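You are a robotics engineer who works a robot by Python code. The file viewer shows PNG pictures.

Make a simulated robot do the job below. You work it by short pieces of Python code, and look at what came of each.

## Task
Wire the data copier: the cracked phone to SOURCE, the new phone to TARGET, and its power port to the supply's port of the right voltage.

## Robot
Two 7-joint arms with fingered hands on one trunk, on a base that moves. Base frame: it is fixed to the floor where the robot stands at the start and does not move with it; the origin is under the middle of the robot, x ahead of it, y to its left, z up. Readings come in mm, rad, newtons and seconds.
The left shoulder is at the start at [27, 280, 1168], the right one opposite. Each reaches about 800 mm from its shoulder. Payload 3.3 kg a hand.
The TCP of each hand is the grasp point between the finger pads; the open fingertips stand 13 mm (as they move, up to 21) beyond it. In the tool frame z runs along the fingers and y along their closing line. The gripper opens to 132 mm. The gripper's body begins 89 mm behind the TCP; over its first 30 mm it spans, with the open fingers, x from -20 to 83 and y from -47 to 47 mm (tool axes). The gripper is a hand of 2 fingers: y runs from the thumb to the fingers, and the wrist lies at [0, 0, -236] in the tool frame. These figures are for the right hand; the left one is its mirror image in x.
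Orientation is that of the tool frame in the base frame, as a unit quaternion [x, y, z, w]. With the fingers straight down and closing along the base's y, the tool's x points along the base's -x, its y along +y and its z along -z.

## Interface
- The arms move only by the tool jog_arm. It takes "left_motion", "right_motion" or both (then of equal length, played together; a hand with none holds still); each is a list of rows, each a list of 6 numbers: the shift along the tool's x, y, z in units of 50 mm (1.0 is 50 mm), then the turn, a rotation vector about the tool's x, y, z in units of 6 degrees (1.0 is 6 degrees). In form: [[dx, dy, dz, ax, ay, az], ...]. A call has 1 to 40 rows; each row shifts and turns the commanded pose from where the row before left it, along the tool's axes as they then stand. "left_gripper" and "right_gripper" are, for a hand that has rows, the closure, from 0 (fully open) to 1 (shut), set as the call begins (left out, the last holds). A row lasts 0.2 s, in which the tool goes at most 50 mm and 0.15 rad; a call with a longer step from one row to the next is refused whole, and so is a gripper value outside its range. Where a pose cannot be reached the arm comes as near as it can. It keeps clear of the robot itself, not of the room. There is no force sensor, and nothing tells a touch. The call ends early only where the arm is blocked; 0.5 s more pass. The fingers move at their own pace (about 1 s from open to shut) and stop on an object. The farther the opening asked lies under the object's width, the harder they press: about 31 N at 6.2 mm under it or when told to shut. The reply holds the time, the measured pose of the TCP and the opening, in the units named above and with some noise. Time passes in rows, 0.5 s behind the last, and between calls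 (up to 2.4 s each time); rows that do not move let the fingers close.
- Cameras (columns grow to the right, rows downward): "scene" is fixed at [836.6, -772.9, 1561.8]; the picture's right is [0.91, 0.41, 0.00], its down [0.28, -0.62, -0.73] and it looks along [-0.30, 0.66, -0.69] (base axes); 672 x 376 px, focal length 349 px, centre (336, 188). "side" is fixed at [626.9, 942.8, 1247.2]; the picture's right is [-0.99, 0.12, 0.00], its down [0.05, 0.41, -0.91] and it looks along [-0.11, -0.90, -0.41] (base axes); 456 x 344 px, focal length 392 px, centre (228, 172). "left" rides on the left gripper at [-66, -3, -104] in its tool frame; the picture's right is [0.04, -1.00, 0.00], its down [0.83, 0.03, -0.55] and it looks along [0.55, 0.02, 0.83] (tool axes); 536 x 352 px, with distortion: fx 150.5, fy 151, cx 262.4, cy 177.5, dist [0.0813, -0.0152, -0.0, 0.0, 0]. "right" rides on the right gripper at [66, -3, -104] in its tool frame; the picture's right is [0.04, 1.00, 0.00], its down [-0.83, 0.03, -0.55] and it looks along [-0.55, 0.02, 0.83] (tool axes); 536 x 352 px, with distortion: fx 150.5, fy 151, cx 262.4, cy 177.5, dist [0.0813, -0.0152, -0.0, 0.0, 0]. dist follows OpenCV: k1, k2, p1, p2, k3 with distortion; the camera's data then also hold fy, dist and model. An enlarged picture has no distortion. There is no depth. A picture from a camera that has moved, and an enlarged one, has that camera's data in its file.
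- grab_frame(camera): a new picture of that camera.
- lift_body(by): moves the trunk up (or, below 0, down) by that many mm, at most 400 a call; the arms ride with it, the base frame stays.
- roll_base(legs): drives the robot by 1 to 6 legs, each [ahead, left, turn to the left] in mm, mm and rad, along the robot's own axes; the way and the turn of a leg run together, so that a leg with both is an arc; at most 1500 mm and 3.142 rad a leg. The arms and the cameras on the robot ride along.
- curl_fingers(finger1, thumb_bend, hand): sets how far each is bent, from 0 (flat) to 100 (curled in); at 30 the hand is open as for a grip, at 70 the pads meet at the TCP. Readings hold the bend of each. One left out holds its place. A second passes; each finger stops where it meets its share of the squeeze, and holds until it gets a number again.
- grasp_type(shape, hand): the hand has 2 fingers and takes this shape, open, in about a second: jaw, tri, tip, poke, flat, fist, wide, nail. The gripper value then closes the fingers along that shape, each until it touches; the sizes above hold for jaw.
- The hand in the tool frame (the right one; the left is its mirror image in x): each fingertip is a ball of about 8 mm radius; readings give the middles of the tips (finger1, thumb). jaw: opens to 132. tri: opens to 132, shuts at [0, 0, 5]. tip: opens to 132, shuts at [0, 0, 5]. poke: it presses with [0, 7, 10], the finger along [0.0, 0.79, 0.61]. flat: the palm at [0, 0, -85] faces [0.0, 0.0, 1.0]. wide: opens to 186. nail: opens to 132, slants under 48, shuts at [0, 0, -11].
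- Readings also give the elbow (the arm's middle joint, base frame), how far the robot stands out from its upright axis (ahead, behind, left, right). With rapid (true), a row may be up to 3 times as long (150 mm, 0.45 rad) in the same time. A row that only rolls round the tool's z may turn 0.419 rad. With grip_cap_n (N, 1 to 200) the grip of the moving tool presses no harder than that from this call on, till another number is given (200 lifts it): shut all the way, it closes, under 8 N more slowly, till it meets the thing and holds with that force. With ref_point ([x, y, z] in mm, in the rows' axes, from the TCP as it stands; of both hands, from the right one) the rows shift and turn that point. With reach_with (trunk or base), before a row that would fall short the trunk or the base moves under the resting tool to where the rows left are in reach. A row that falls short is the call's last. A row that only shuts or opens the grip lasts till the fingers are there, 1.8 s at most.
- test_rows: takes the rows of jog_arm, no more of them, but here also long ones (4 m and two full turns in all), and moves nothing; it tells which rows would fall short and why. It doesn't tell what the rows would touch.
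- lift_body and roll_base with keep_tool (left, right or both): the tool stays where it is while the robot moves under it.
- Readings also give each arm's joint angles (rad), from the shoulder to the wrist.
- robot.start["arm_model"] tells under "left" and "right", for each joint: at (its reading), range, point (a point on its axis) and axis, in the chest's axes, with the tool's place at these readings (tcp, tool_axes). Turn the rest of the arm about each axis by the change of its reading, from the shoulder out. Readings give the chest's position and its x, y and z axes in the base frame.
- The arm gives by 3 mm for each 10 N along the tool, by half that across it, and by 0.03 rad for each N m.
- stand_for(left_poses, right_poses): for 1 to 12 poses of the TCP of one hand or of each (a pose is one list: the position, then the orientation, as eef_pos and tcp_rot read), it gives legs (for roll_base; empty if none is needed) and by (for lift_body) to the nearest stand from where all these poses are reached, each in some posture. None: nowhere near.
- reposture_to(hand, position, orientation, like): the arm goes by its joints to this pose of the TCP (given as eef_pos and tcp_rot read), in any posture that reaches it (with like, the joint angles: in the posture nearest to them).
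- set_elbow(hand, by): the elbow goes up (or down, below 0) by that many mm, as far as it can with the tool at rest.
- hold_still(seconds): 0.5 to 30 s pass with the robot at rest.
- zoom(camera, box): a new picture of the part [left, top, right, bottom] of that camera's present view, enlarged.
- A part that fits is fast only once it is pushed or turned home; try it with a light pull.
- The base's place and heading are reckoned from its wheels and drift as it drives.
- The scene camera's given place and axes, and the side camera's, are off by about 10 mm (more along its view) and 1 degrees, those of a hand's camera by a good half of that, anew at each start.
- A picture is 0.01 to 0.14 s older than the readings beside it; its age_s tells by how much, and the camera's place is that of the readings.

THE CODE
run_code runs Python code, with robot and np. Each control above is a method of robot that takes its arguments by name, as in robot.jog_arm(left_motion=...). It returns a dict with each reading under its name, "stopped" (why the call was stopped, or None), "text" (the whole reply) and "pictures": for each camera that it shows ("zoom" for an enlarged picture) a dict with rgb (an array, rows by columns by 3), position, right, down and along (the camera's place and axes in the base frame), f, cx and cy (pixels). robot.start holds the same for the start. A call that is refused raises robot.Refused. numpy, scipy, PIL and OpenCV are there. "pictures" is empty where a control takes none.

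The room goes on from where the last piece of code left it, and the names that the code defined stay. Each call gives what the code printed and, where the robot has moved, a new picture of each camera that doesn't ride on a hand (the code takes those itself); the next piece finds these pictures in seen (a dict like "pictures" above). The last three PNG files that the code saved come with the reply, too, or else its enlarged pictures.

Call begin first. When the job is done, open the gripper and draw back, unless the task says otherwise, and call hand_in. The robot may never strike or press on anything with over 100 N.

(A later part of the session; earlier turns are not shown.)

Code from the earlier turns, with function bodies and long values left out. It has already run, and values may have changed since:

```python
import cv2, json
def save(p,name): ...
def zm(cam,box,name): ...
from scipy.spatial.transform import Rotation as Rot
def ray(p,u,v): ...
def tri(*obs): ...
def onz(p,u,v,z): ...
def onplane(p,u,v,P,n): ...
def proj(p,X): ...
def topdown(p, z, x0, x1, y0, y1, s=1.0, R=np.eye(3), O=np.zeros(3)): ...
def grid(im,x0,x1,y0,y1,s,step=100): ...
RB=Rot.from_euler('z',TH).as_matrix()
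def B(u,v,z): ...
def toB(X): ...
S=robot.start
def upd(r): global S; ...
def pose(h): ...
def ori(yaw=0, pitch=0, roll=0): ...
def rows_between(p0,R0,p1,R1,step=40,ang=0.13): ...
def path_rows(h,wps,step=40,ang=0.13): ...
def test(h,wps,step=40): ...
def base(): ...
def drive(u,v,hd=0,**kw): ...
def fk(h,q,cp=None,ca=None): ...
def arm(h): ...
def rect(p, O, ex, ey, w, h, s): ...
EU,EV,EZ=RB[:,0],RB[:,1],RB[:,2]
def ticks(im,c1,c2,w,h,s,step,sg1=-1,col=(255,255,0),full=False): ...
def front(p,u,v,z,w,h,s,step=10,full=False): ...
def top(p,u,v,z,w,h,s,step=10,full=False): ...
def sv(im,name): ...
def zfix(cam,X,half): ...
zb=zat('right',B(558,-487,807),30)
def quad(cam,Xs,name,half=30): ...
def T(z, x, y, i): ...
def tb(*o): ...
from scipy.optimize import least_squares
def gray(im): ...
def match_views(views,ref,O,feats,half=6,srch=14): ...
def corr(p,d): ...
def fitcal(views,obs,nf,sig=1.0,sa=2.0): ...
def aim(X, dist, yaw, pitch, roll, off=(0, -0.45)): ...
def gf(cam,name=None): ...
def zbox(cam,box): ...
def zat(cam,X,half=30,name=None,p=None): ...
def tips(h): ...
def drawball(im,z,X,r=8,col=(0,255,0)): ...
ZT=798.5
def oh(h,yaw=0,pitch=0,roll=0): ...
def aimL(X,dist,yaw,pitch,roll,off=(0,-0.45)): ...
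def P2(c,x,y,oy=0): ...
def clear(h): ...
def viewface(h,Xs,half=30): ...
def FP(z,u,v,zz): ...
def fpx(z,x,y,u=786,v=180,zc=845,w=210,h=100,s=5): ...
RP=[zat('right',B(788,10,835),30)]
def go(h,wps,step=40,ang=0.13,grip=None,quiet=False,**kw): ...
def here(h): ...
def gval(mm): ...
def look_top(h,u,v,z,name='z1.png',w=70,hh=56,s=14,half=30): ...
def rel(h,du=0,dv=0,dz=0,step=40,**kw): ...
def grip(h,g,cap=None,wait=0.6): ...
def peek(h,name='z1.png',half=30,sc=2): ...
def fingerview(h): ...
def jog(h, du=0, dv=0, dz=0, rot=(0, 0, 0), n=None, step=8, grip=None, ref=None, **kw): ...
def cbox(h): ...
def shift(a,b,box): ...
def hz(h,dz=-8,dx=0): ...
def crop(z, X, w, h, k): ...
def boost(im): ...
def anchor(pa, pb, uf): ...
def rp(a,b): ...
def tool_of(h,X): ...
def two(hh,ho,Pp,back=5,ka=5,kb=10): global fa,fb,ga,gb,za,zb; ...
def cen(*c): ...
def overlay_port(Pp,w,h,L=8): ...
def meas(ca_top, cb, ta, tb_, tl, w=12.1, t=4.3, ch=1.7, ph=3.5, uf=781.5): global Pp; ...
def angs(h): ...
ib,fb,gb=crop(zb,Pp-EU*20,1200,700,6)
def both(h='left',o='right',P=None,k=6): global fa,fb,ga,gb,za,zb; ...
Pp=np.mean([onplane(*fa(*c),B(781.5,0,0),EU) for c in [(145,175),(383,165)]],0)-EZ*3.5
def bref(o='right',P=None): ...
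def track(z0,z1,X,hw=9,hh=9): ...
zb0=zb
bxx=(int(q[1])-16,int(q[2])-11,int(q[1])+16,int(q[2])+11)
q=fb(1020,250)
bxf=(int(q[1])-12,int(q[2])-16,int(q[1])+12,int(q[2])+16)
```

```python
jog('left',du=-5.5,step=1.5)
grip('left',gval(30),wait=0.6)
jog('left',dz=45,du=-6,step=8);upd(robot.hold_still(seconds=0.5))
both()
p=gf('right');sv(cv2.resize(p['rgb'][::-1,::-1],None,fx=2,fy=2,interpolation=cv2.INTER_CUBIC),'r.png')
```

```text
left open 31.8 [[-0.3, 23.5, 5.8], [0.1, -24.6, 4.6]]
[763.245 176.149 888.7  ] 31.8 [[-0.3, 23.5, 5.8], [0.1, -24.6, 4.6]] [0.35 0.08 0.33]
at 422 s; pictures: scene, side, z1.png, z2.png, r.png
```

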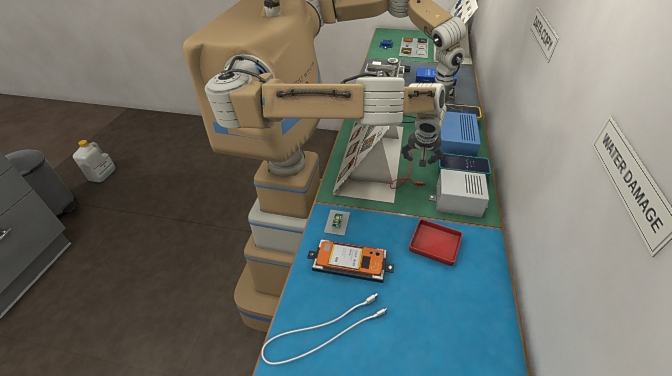

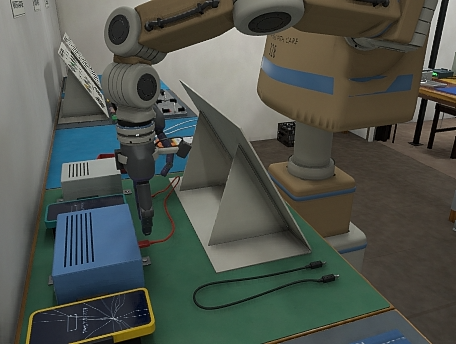

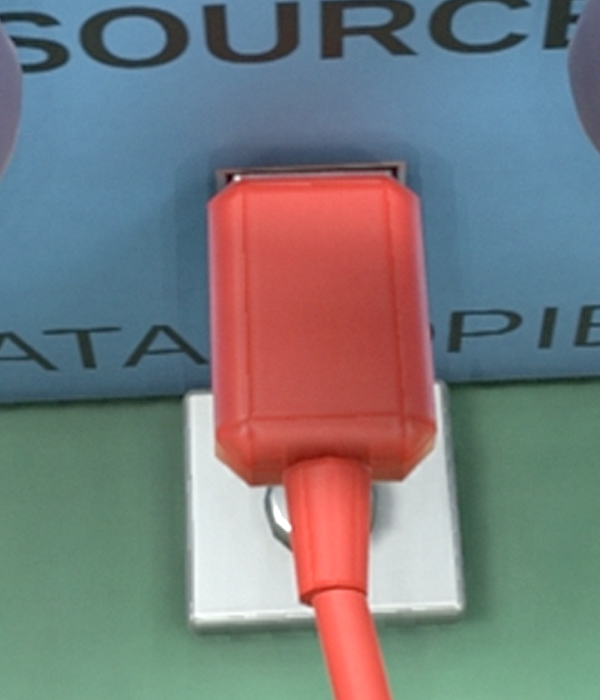

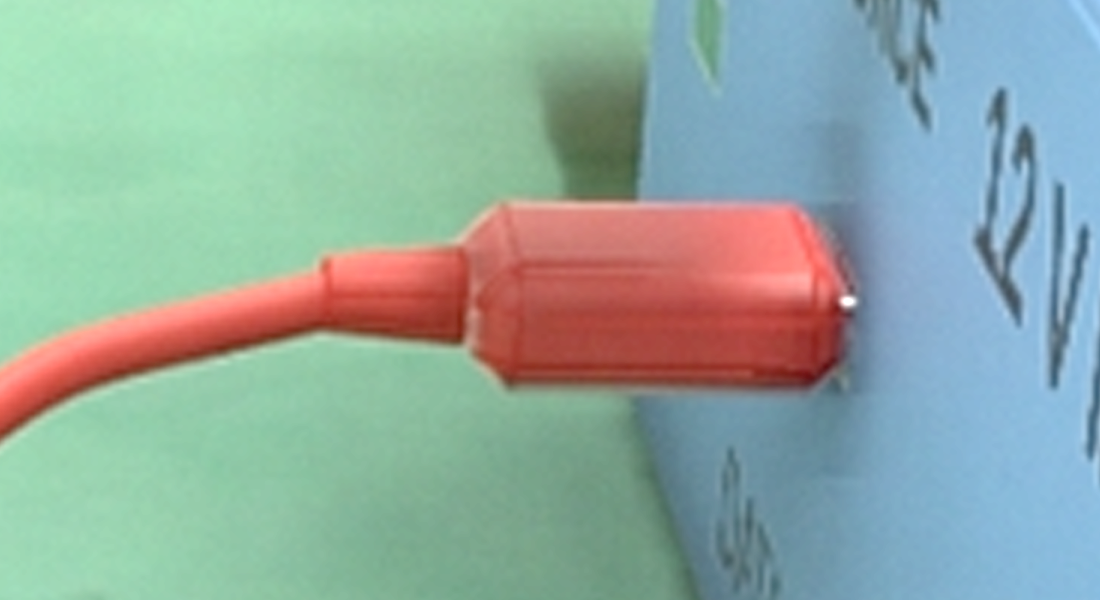

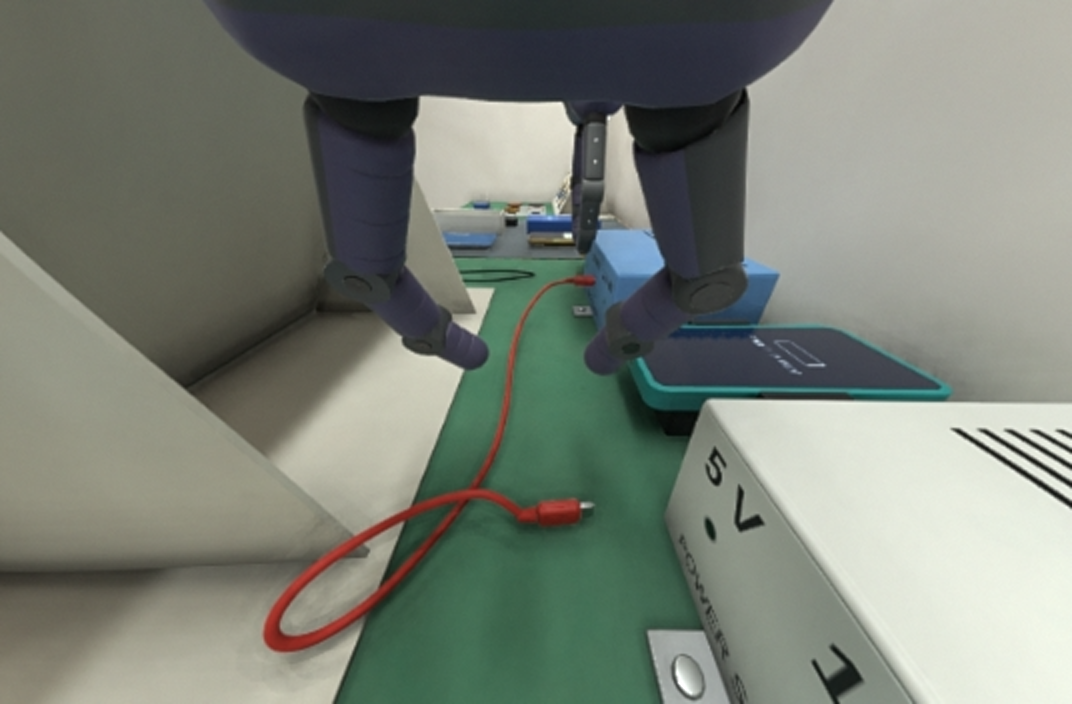

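```python
go('left',[(B(745,260,900),oh('left',0))],step=20)
drive(280,-10,keep_tool='both');arm('right');arm('left')
go('left',[(B(752,326,880),oh('left',0))],step=20,grip=gval(50));upd(robot.hold_still(seconds=0.6))
c1=zat('left',B(782,326,840),30)
zr=zat('right',B(725,-73,808),30)
sv(front(c1,781.5,326,840,60,30,16,2),'z1.png')
sv(ticks(rect(zr,B(725,-73,812),EU,EZ,70,36,14),725,812,70,36,14,5,sg1=1),'z2.png')
print(np.round([toB(onplane(RP[0],x,y-1053,B(781.5,0,0),EU)) for x,y in [(272,1211),(323,1212),(337,1226),(283,1224)]],1))
```

```text
left at B [743.9 262.2 899.8] err [-1.1  2.2 -0.2] ang [ 0.1  0.1 -0. ] open 31.8
base B [278.2  -8.5   0. ] hd -0.2
right q [1.703, 0.199, -2.065, 1.417, -0.684, 0.29, -0.201] elbow [ 591. -322. 1244.] j5 [ 692. -169. 1164.] wrist [ 712. -145. 1101.] chest [ 286.   -8. 1224.]
left q [1.801, 0.428, -2.073, 1.344, -1.21, 0.274, 0.922] elbow [ 575.  370. 1268.] j5 [ 724.  250. 1208.] wrist [ 739.  262. 1140.] chest [ 286.   -8. 1224.]
left at B [753.2 324.5 880.1] err [ 1.2 -1.5  0.1] ang [ 0.1  0.1 -0. ] open 51.2
[[781.5   4.4 838. ]
 [781.5  15.6 837.8]
 [781.5  15.3 842.6]
 [781.5   4.  842.5]]
at 428 s; pictures: scene, side, z1.png, z2.png
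```

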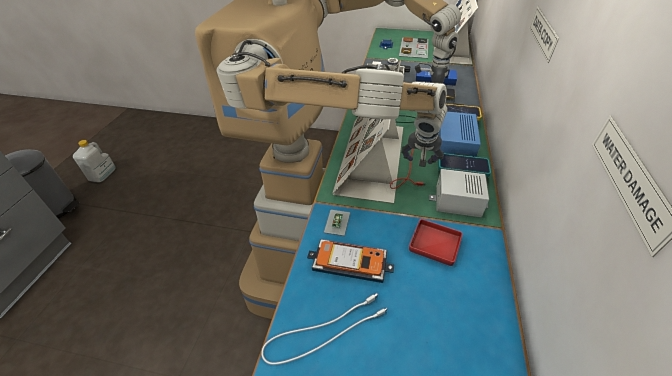

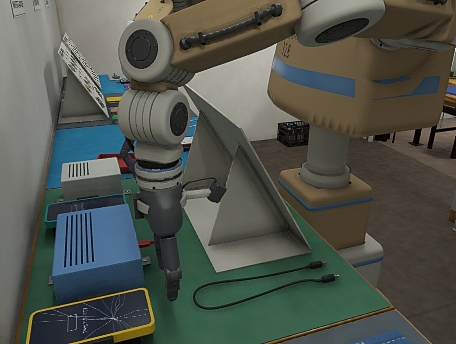

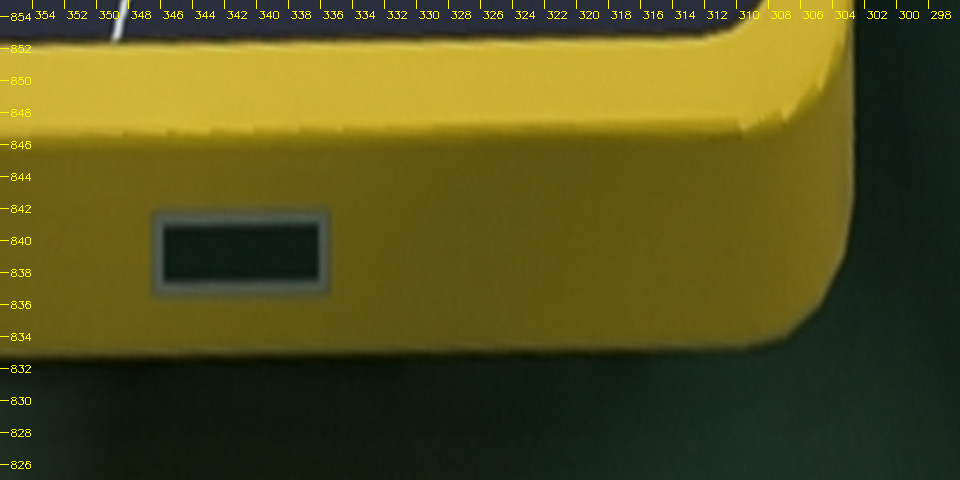

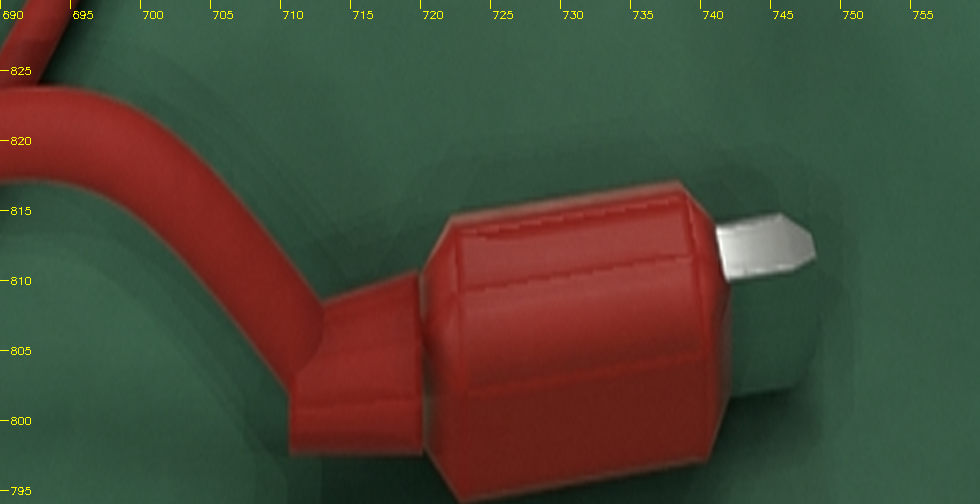

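```python
go('right',[(B(730,-70,900),oh('right',50,10)),(B(745,-72,880),oh('right',6,-5))],step=20,grip=gval(30));arm('right');clear('right')
w=[(B(742,-72,840),oh('right',6,-12))]
print(test('right',w+[(B(737,-72,812),oh('right',6,-12))]))
go('right',w,step=10);arm('right');clear('right');upd(robot.hold_still(seconds=0.6))
zz,f=look_top('right',730,-73,ZT+11,'z1.png')
```

```text
right at B [741.6 -71.7 883.4] err [-3.4  0.3  3.4] ang [ 1.2 -2.7  7.9] open 28.8
right q [1.67, -0.279, -2.133, 0.695, -1.25, 0.524, 0.782] elbow [ 575. -186. 1231.] j5 [ 719.  -54. 1186.] wrist [ 747.  -72. 1123.] chest [ 287.   -8. 1223.]
 card clearance upper,fore,j5,wrist,hand [169, 143, 140, 126, 94] cam 31
right hand would fall short: row 1, 2, 3 (row 1: the arm would meet the robot's body; short by 20.0 mm and 0.105 rad; the last pose is in reach with the trunk moved by -150.0 mm; with reach_with the robot looks for a place from which the rows are in reach)
right fingertips at the last pose, as now bent (base frame): [[727.0, 108.0, 807.0], [742.0, 64.0, 807.0]]
right at B [742.  -71.3 881.5] err [ 0.   0.7 41.5] ang [ 2.2 -8.9  7.4] open 28.8
right q [1.658, -0.309, -2.178, 0.637, -1.248, 0.576, 0.77] elbow [ 573. -178. 1226.] j5 [ 720.  -51. 1182.] wrist [ 750.  -72. 1121.] chest [ 287.   -8. 1223.]
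 card clearance upper,fore,j5,wrist,hand [165, 138, 142, 128, 94] cam 32
at 432 s; pictures: scene, side, z1.png
```

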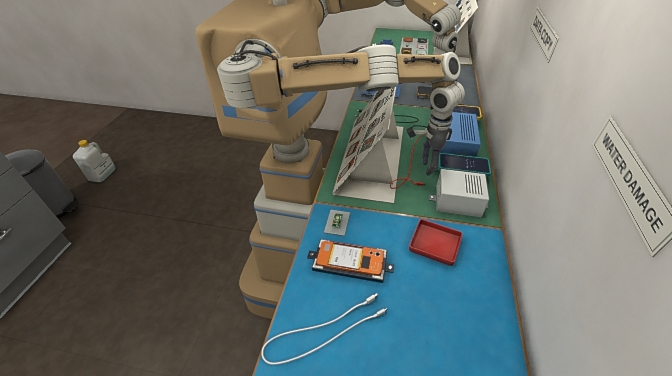

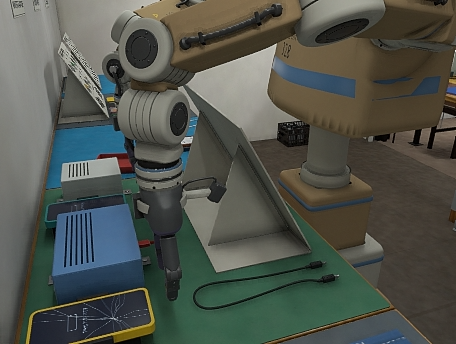

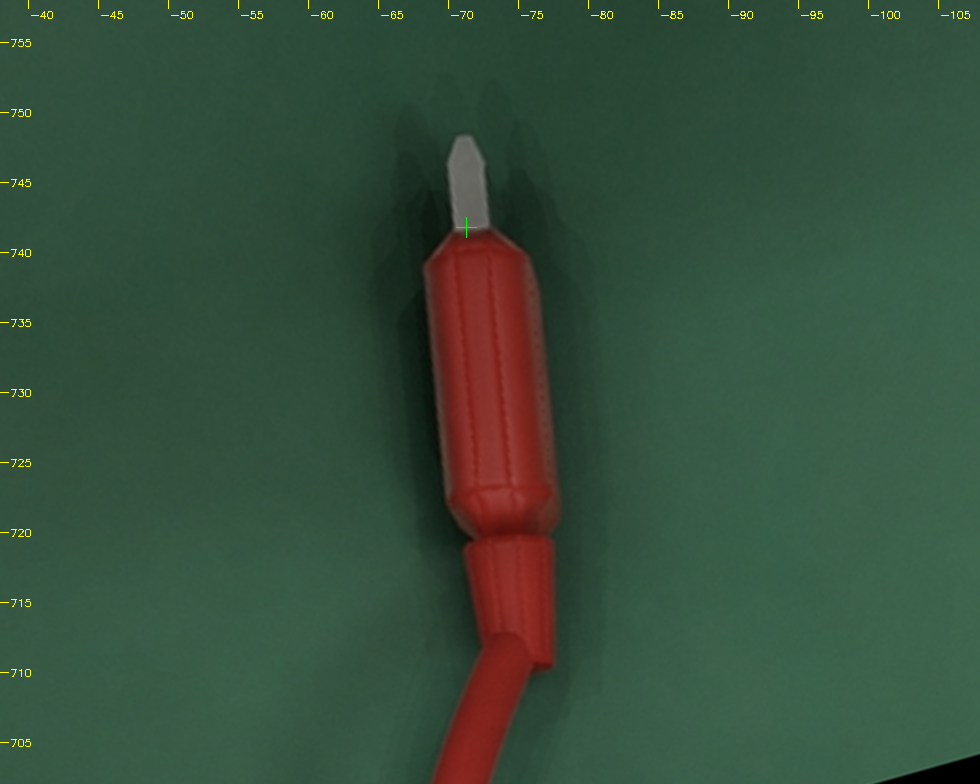

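```python
go('right',[(B(735,-85,885),oh('right',6,0))],step=10)
drive(278,97,keep_tool='both');arm('right');arm('left')
w=[(B(742,-72,840),oh('right',6,-12))]
t=test('right',w+[(B(737,-72,812),oh('right',6,-12))]);print(t)
if t.startswith('every'):
    go('right',w,step=10);arm('right');clear('right');upd(robot.hold_still(seconds=0.6))
    zz,f=look_top('right',730,-73,ZT+11,'z1.png')
```

```text
right at B [734.3 -84.2 884.1] err [-0.7  0.8 -0.9] ang [ 0.2  0.1 -0.2] open 28.8
base B [279.2  97.1   0. ] hd -0.4
right q [1.691, 0.232, -1.929, 1.276, -1.272, 0.192, 0.951] elbow [ 590. -224. 1243.] j5 [ 717.  -79. 1192.] wrist [ 729.  -85. 1122.] chest [ 286.   98. 1223.]
left q [1.716, 0.297, -2.032, 1.216, -1.213, 0.251, 0.941] elbow [ 589.  439. 1247.] j5 [ 734.  315. 1186.] wrist [ 749.  326. 1118.] chest [ 286.   98. 1223.]
every row is in reach
right fingertips at the last pose, as now bent (base frame): [[727.0, 109.0, 808.0], [742.0, 65.0, 808.0]]
right at B [742.6 -72.1 842.8] err [ 0.6 -0.1  2.8] ang [ 0.  -0.5 -0. ] open 28.8
right q [1.552, -0.211, -2.51, 0.499, -1.169, 0.897, 0.712] elbow [ 580. -106. 1191.] j5 [ 753.  -27. 1127.] wrist [ 784.  -66. 1077.] chest [ 286.   98. 1224.]
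 card clearance upper,fore,j5,wrist,hand [128, 102, 148, 148, 88] cam 42
at 440 s; pictures: scene, side, z1.png
```

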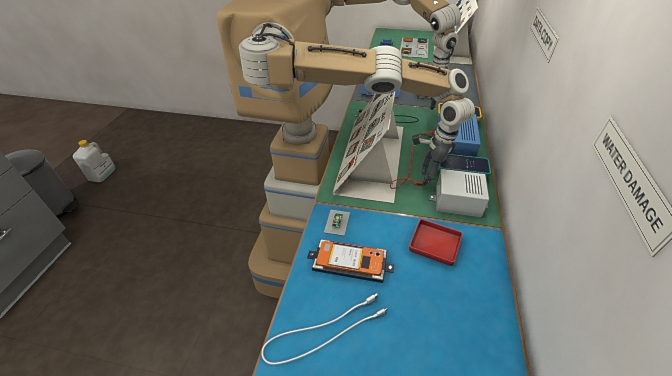

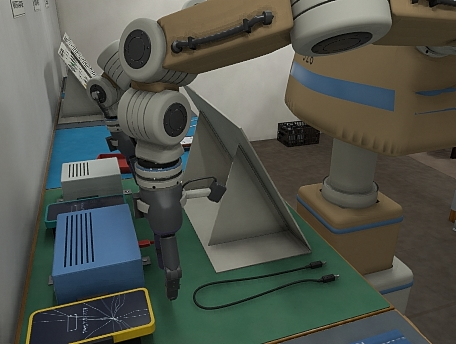

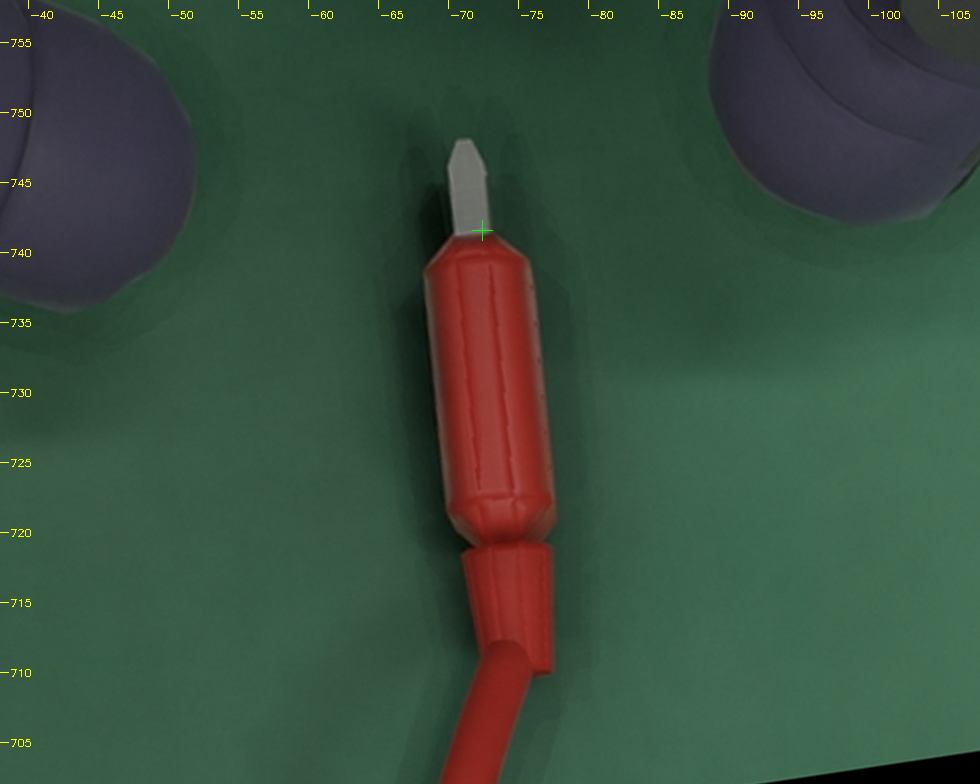

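```python
grip('right',gval(20),wait=0.8)
go('right',[(B(737.2,-72.2,825),oh('right',5,-10))],step=8);clear('right')
go('right',[(B(737.2,-72.2,813),oh('right',5,-10))],step=4);arm('right');clear('right');upd(robot.hold_still(seconds=0.5))
zz,f=look_top('right',730,-73,ZT+11,'z1.png')
zc=zm('scene',[330,60,480,200],'z2.png')
```

```text
right open 18.9 [[-0.2, 18.3, 6.3], [0.8, -18.4, 5.0]]
right at B [736.1 -71.4 823.1] err [-1.1  0.8 -1.9] ang [-0.1 -0.   0. ] open 18.9
 card clearance upper,fore,j5,wrist,hand [126, 99, 142, 135, 81] cam 31
right at B [738.3 -73.1 815.6] err [ 1.1 -0.9  2.6] ang [-0.1 -0.   0. ] open 18.9
right q [1.511, -0.152, -2.368, 0.564, -1.162, 0.707, 0.738] elbow [ 582. -120. 1181.] j5 [ 749.  -36. 1109.] wrist [ 774.  -69. 1051.] chest [ 286.   98. 1223.]
 card clearance upper,fore,j5,wrist,hand [119, 90, 138, 135, 80] cam 31
at 444 s; pictures: scene, side, z1.png, z2.png
```

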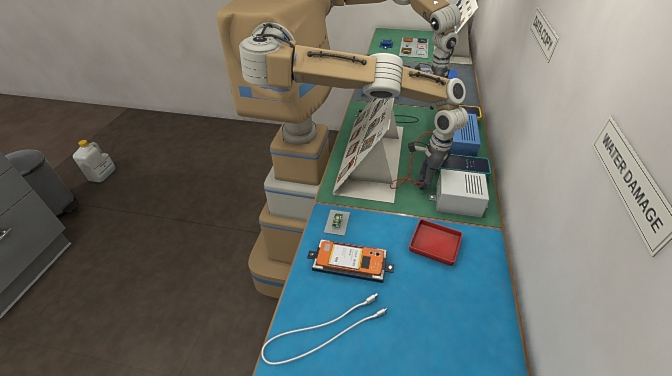

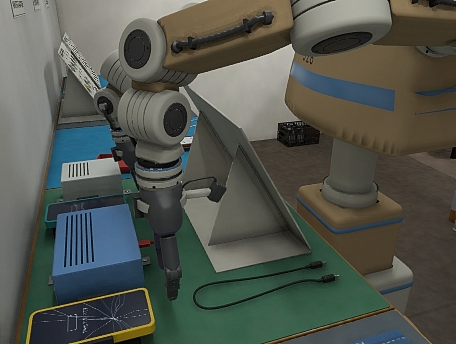

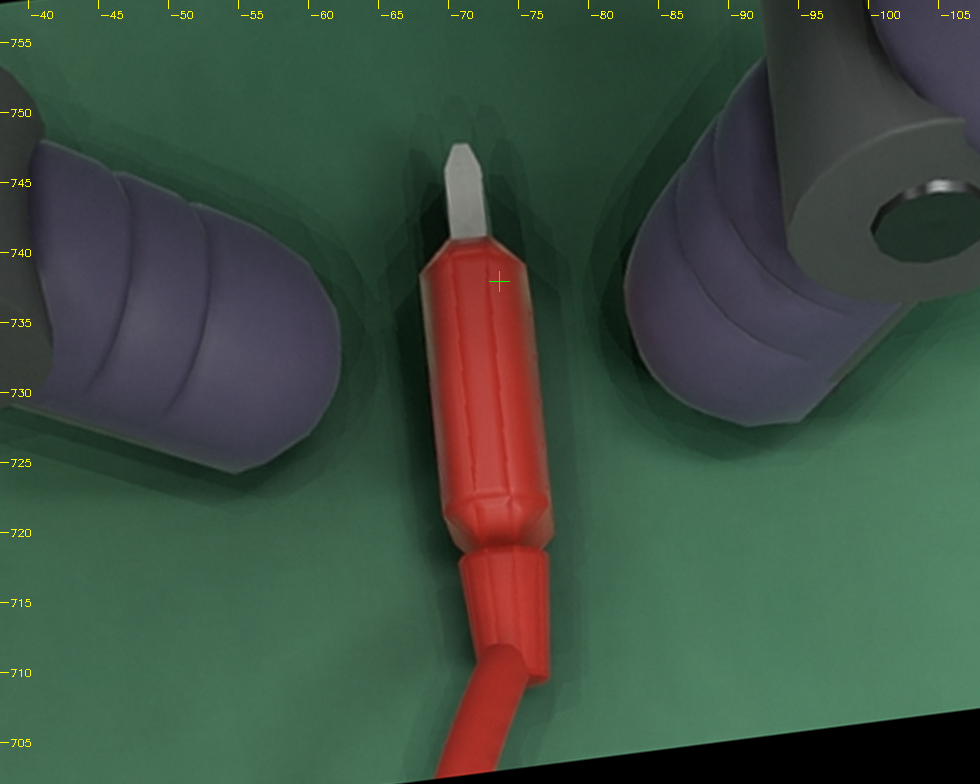

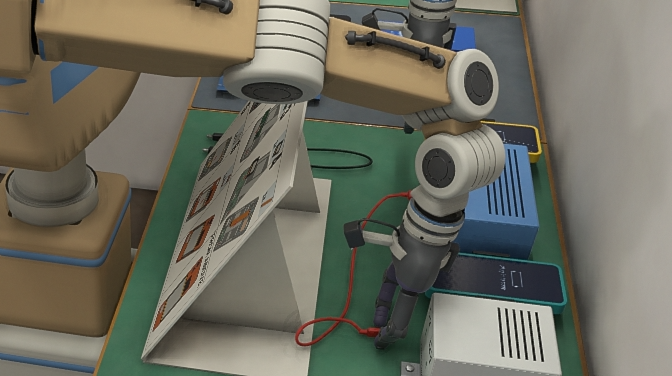

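```python
jog('right',dz=-1,dv=0.6);print(here('right'))
grip('right',1,cap=15)
jog('right',dz=30,step=6);upd(robot.hold_still(seconds=0.5));print(here('right'),S['right_opening'],S['right_fingertips'])
z=peek('right','z1.png')
z=zat('left',pose('right')[0],30);sv(cv2.resize(z['rgb'][::-1,::-1],None,fx=2,fy=2,interpolation=cv2.INTER_CUBIC),'z2.png')
```

```text
[737.588 -72.493 814.8  ]
right open 4.3 [[0.5, 11.1, 4.4], [0.3, -7.2, 3.4]]
[736.47  -72.454 844.   ] 3.6 [[0.5, 11.1, 4.4], [0.1, -7.9, 4.9]]
at 448 s; pictures: scene, side, z1.png, z2.png
```

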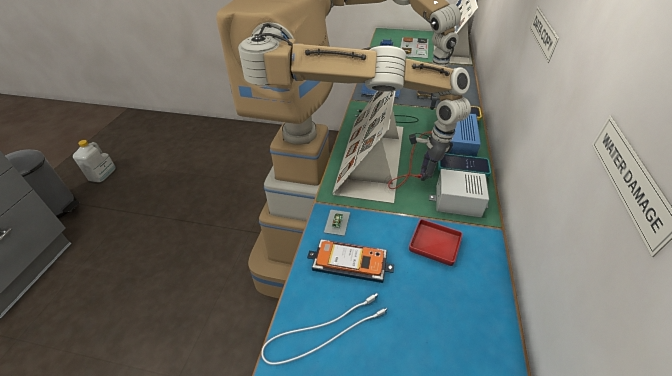

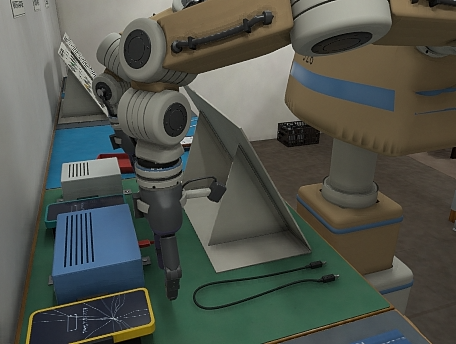

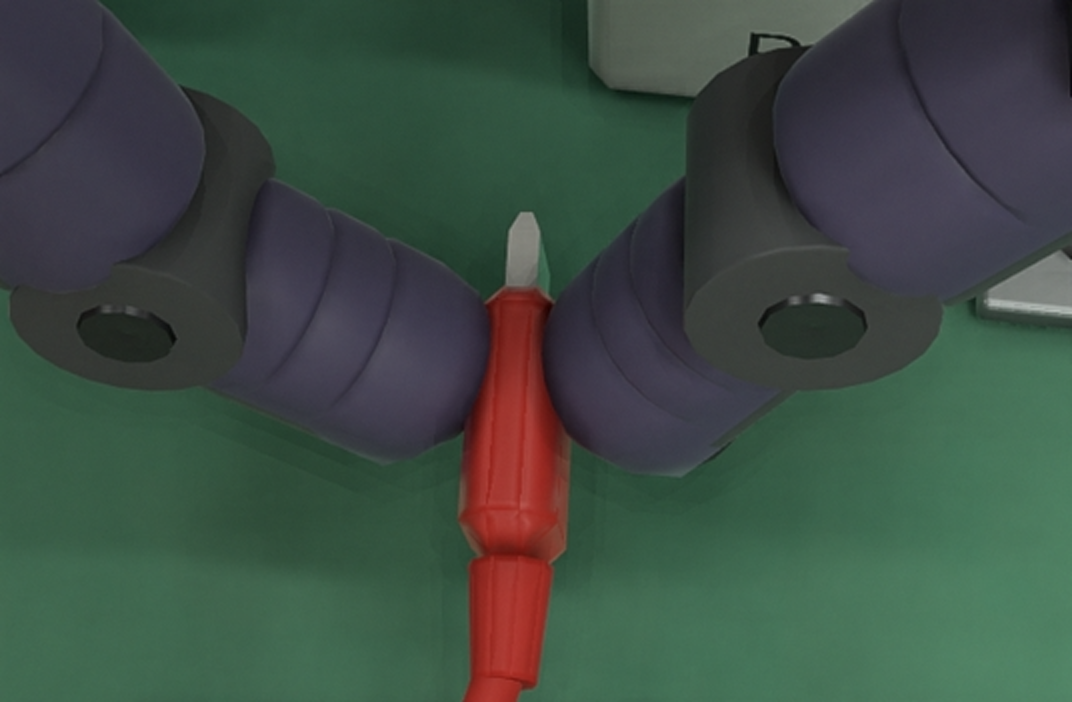

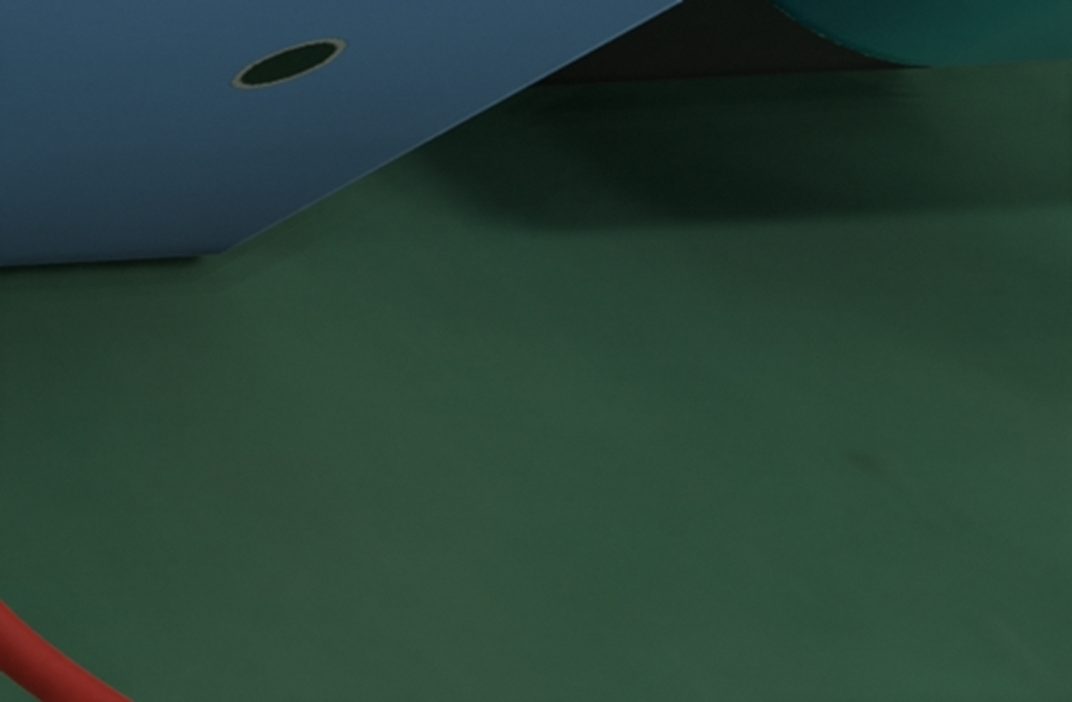

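```python
H=B(742,95,905)
RR=oh('right',-15,-10,45);RL=oh('left',-15,15,-45)
w=[(B(738,-30,885),oh('right',0,-8,15)),(H,RR)]
t=test('right',w);print(t)
wl=[(B(745,300,915),oh('left',-10,8,-25)),(H-RL[:,2]*45-RB@Rot.from_euler('z',-15,degrees=True).apply([11,0,0]),RL)]
t2=test('left',wl);print(t2)
if t.startswith('every') and t2.startswith('every'):
    go('right',w[:1],step=15,ang=0.08);clear('right');go('right',w[1:],step=15,ang=0.08);arm('right');clear('right')
    go('left',wl[:1],step=20,grip=gval(30));clear('left');go('left',wl[1:],step=15);arm('left');clear('left');upd(robot.hold_still(seconds=0.6))
    za=zat('left',H,29.5);zb=zat('right',H,29.5)
    ia,fa,ga=crop(za,H,900,800,3);ib,fb,gb=crop(zb,H,900,800,3);sv(boost(ia),'z1.png');sv(boost(ib),'z2.png')
```

```text
every row is in reach
right fingertips at the last pose, as now bent (base frame): [[706.0, 263.0, 909.0], [705.0, 250.0, 896.0]]
every row is in reach
left fingertips at the last pose, as now bent (base frame): [[683.0, 256.0, 956.0], [685.0, 303.0, 908.0]]
right at B [737.6 -28.4 884.4] err [-0.4  1.6 -0.6] ang [ 0.2 -0.   0.1] open 4.5
 card clearance upper,fore,j5,wrist,hand [161, 144, 155, 138, 90] cam 36
right at B [743.5  94.  904.6] err [ 1.5 -1.  -0.4] ang [-0.3  0.1 -0.2] open 4.5
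right q [1.33, 0.328, -1.492, 1.23, -0.859, 0.278, 1.084] elbow [ 578. -250. 1153.] j5 [ 722. -114. 1129.] wrist [ 738.  -74. 1073.] chest [ 288.   98. 1224.]
 card clearance upper,fore,j5,wrist,hand [124, 81, 117, 115, 101] cam 28
left at B [742.6 300.9 914.8] err [-2.4  0.9 -0.2] ang [ 0.2 -0.2 -0. ] open 26.6
 card clearance upper,fore,j5,wrist,hand [325, 227, 195, 169, 111] cam 106
left at B [731.2 129.4 937.5] err [ 3.2 -1.2  1.8] ang [-0.2  0.4  0.3] open 31.4
left q [1.466, 0.531, -1.674, 1.553, -0.654, 0.243, 0.932] elbow [ 567.  499. 1188.] j5 [ 690.  345. 1152.] wrist [ 710.  301. 1101.] chest [ 286.   97. 1224.]
 card clearance upper,fore,j5,wrist,hand [277, 145, 110, 95, 91] cam 8
at 457 s; pictures: scene, side, z1.png, z2.png
```

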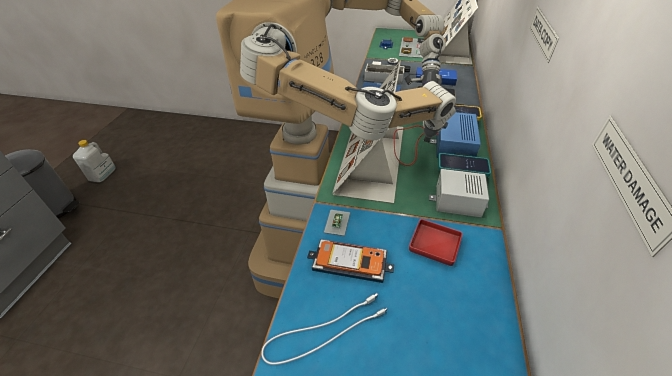

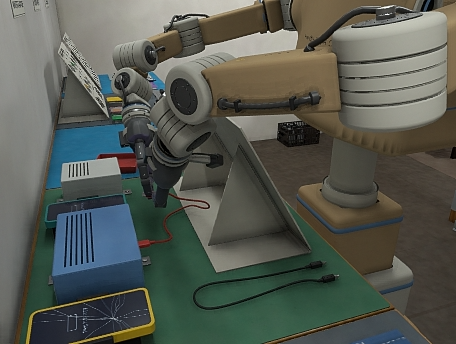

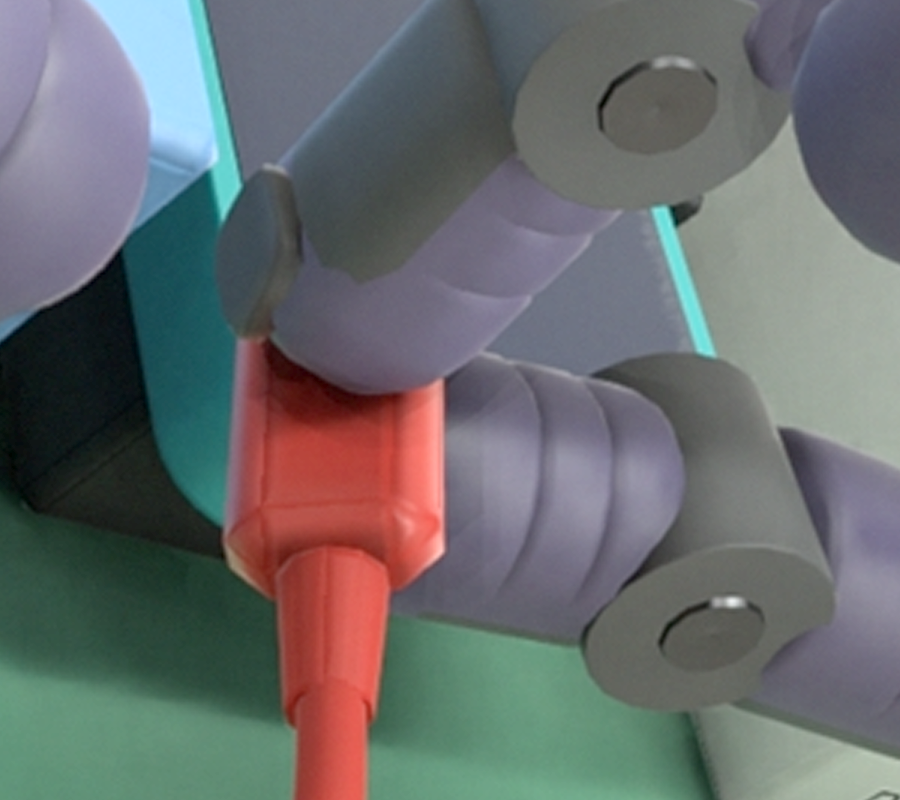

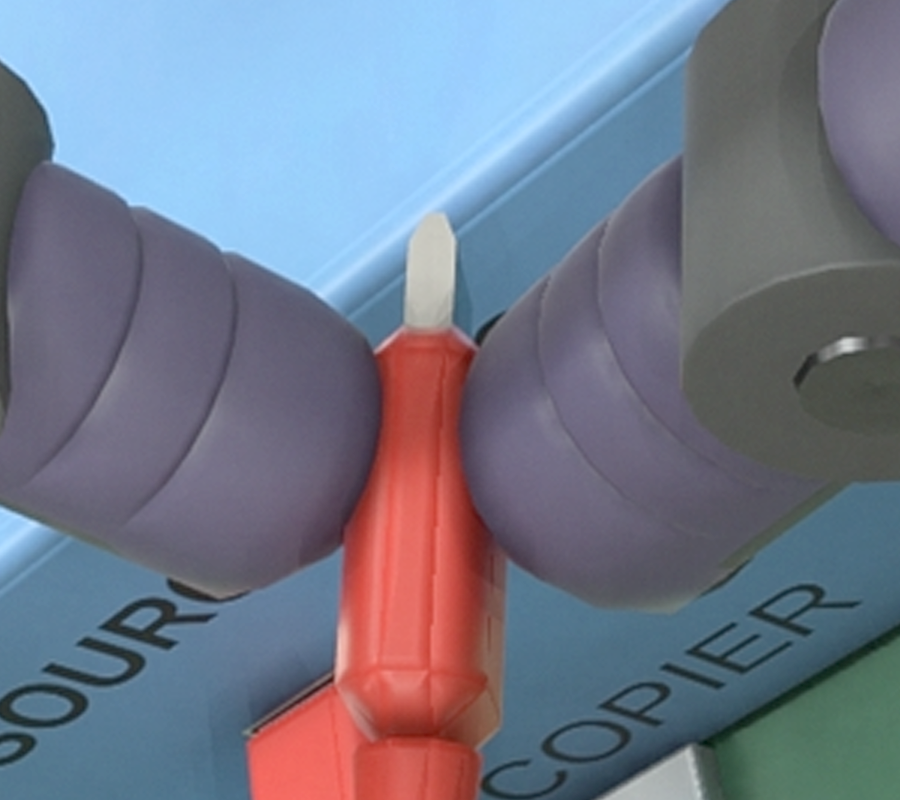

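```python
PC=dict(L=22,W=11.8,T=7.1,c=2.3,tl=6.5,tw=8.3,tt=2.5,tc=1.7)
PA=dict(L=23.5,W=15.6,T=8.6,c=2.3,tl=9.0,tw=12.1,tt=4.4,tc=1.7)
def edges(m):
    L,W,T_,c=m['L']/2,m['W']/2,m['T']/2,m['c'];E=[]
    def rectE(pts): E.extend([(pts[i],pts[(i+1)%4]) for i in range(4)])
    for s in(1,-1):
        rectE([(a*(L-c),b*(W-c),s*T_) for a,b in((1,1),(1,-1),(-1,-1),(-1,1))])
        rectE([(a*(L-c),s*W,b*(T_-c)) for a,b in((1,1),(1,-1),(-1,-1),(-1,1))])
        rectE([(L+(m['tl']-m['tc'])*(a>0),b*m['tw']/2,s*m['tt']/2) for a,b in((1,1),(1,-1),(-1,-1),(-1,1))])
    rectE([(L+m['tl'],a*(m['tw']/2-0.7),b*0.4) for a,b in((1,1),(1,-1),(-1,-1),(-1,1))])
    return np.array(E,float)
def drawplug(im,g,m,P,R):
    im=np.ascontiguousarray(im)
    for a,b in edges(m):
        cv2.line(im,tuple((g(P+R@a)*8).astype(int).tolist()),tuple((g(P+R@b)*8).astype(int).tolist()),(255,255,0),1,cv2.LINE_AA,3)
    return im
def fitplug(P0,R0,oa,ob,la=(),lb=()):
    # oa/ob: (model point,(x,y)); la/lb: (model p, model q,(x,y)) point on line
    def res(x):
        P=P0+x[:3];R=R0@Rot.from_rotvec(x[3:6]).as_matrix();r=[]
        for obs,lines,g,off in((oa,la,ga,0),(ob,lb,gb,x[6:9])):
            for mp,uv in obs:r+=list((g(P+R@np.array(mp,float)+off)-uv)/2)
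            for a,b,uv in lines:
                A=g(P+R@np.array(a,float)+off);Bq=g(P+R@np.array(b,float)+off);t=(Bq-A)/np.linalg.norm(Bq-A);q=np.array(uv)-A;r.append((t[0]*q[1]-t[1]*q[0])/1.5)
        return np.array(r+list(x[6:9]/1.5))
    s=least_squares(res,np.zeros(9),x_scale=[1,1,1,.05,.05,.05,1,1,1]);x=s.x
    print('rms px',(np.sqrt(np.mean(s.fun[:-3]**2))*2).round(1),'rot deg (roll,pitch,yaw)',np.degrees(x[3:6]).round(1),'offB',toB(x[6:9]).round(1))
    return P0+x[:3],R0@Rot.from_rotvec(x[3:6]).as_matrix(),x[6:9]
m=PC;L,W,T_,c=m['L']/2,m['W']/2,m['T']/2,m['c']
R0=RB@Rot.from_euler('z',-15,degrees=True).as_matrix()@Rot.from_euler('x',-45,degrees=True).as_matrix()
oa=[((-(L-c),W-c,T_),(262,505)),((-(L-c),-(W-c),T_),(379,503)),((-(L-c),W,-(T_-c)),(224,545)),((-(L-c),-W,-(T_-c)),(445,550))]
la=[((0,W-c,T_),(1,W-c,T_),(267,400)),((0,c-W,T_),(1,c-W,T_),(384,410)),((0,W,T_-c),(1,W,T_-c),(237,345))]
ob=[((-(L-c),-W,T_-c),(384,668)),((-(L-c),-W,c-T_),(428,669)),((L,-4.15,1.25),(407,329)),((L,-4.15,-1.25),(453,329)),((-(L-c),c-W,-T_),(486,678)),((-(L-c),c-W,T_),(335,678)),((-(L-c),W-c,-T_),(501,730)),((L+4.8,-4.15,1.25),(409,240)),((L+4.8,-4.15,-1.25),(456,238))]
Pg,Rg,off=fitplug(H,R0,oa,ob,la)
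sv(np.hstack([drawplug(boost(ia),ga,m,Pg,Rg)[150:800,150:650],drawplug(boost(ib),gb,m,Pg+off,Rg)[150:800,200:700]]),'z1.png')
print('right tips in plug frame',[(Rg.T@(t-Pg-off)).round(1) for t in tips('right')])
print('left tips in plug frame',[(Rg.T@(t-Pg)).round(1) for t in tips('left')])
```

```text
rms px 5.3 rot deg (roll,pitch,yaw) [-3.1 -0.8 -0.7] offB [ 0.3  0.8 -3.2]
right tips in plug frame [array([ 4.6, -6.3,  8.4]), array([  4.8,  -5.3, -10.6])]
left tips in plug frame [array([-12., -34.,  35.]), array([-13.8,  12.7,  37.9])]
at 457 s; pictures: z1.png
```

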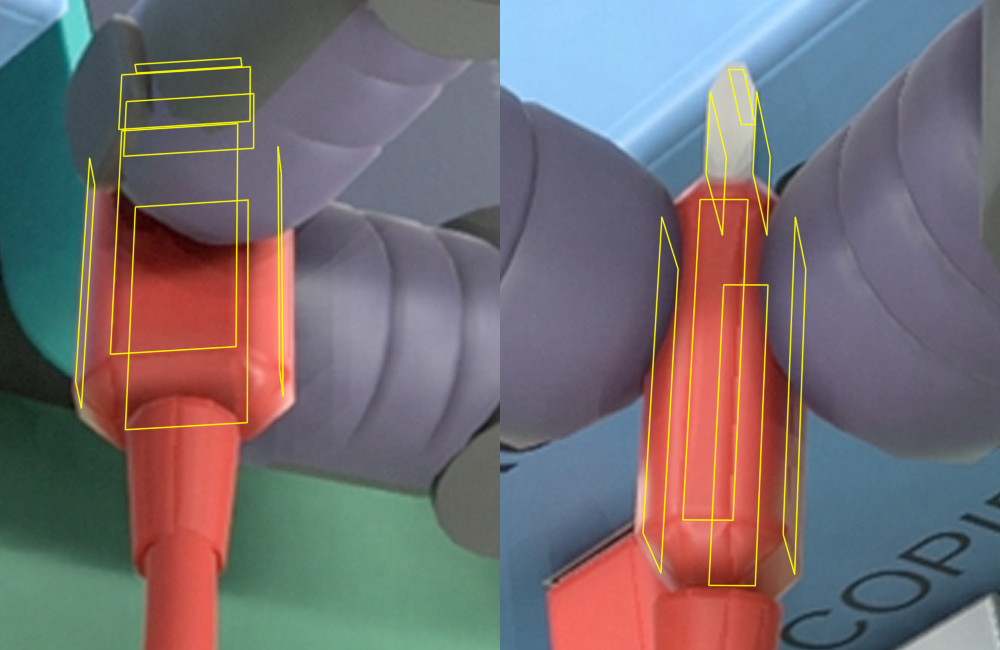

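```python
RL2=Rg@R0.T@RL
def place_tips(h,X,R,step=8,**kw):
    t=np.mean(S[h+'_fingertips'],0);t=np.array([0,0,t[2]]);return go(h,[(X-R@t,R)],step=step,**kw)
grip('left',gval(24),wait=0.8)
place_tips('left',Pg+Rg@np.array([-6.5,-1,22]),RL2)
place_tips('left',Pg+Rg@np.array([-6,-1,9]),RL2,step=4);upd(robot.hold_still(seconds=0.6))
def pair(X,k=3,w=900,h=800):
    global za,zb,ia,ib,fa,fb,ga,gb
    za=zat('left',X,29.5);zb=zat('right',X,29.5)
    ia,fa,ga=crop(za,X,w,h,k);ib,fb,gb=crop(zb,X,w,h,k);sv(boost(ia),'z1.png');sv(boost(ib),'z2.png')
pair(Pg-Rg[:,0]*5,k=2.5,w=1100)
```

```text
left open 23.0 [[0.3, 19.9, 5.2], [0.7, -20.7, 5.0]]
left at B [737.8 123.2 921.2] err [ 0.8 -0.6  0.5] ang [ 0.1 -0.1 -0.3] open 23.0
left at B [733.  116.8 911.9] err [-2.1  2.5 -0.1] ang [ 0.3 -0.1 -0.2] open 22.3
at 462 s; pictures: scene, side, z1.png, z2.png
```

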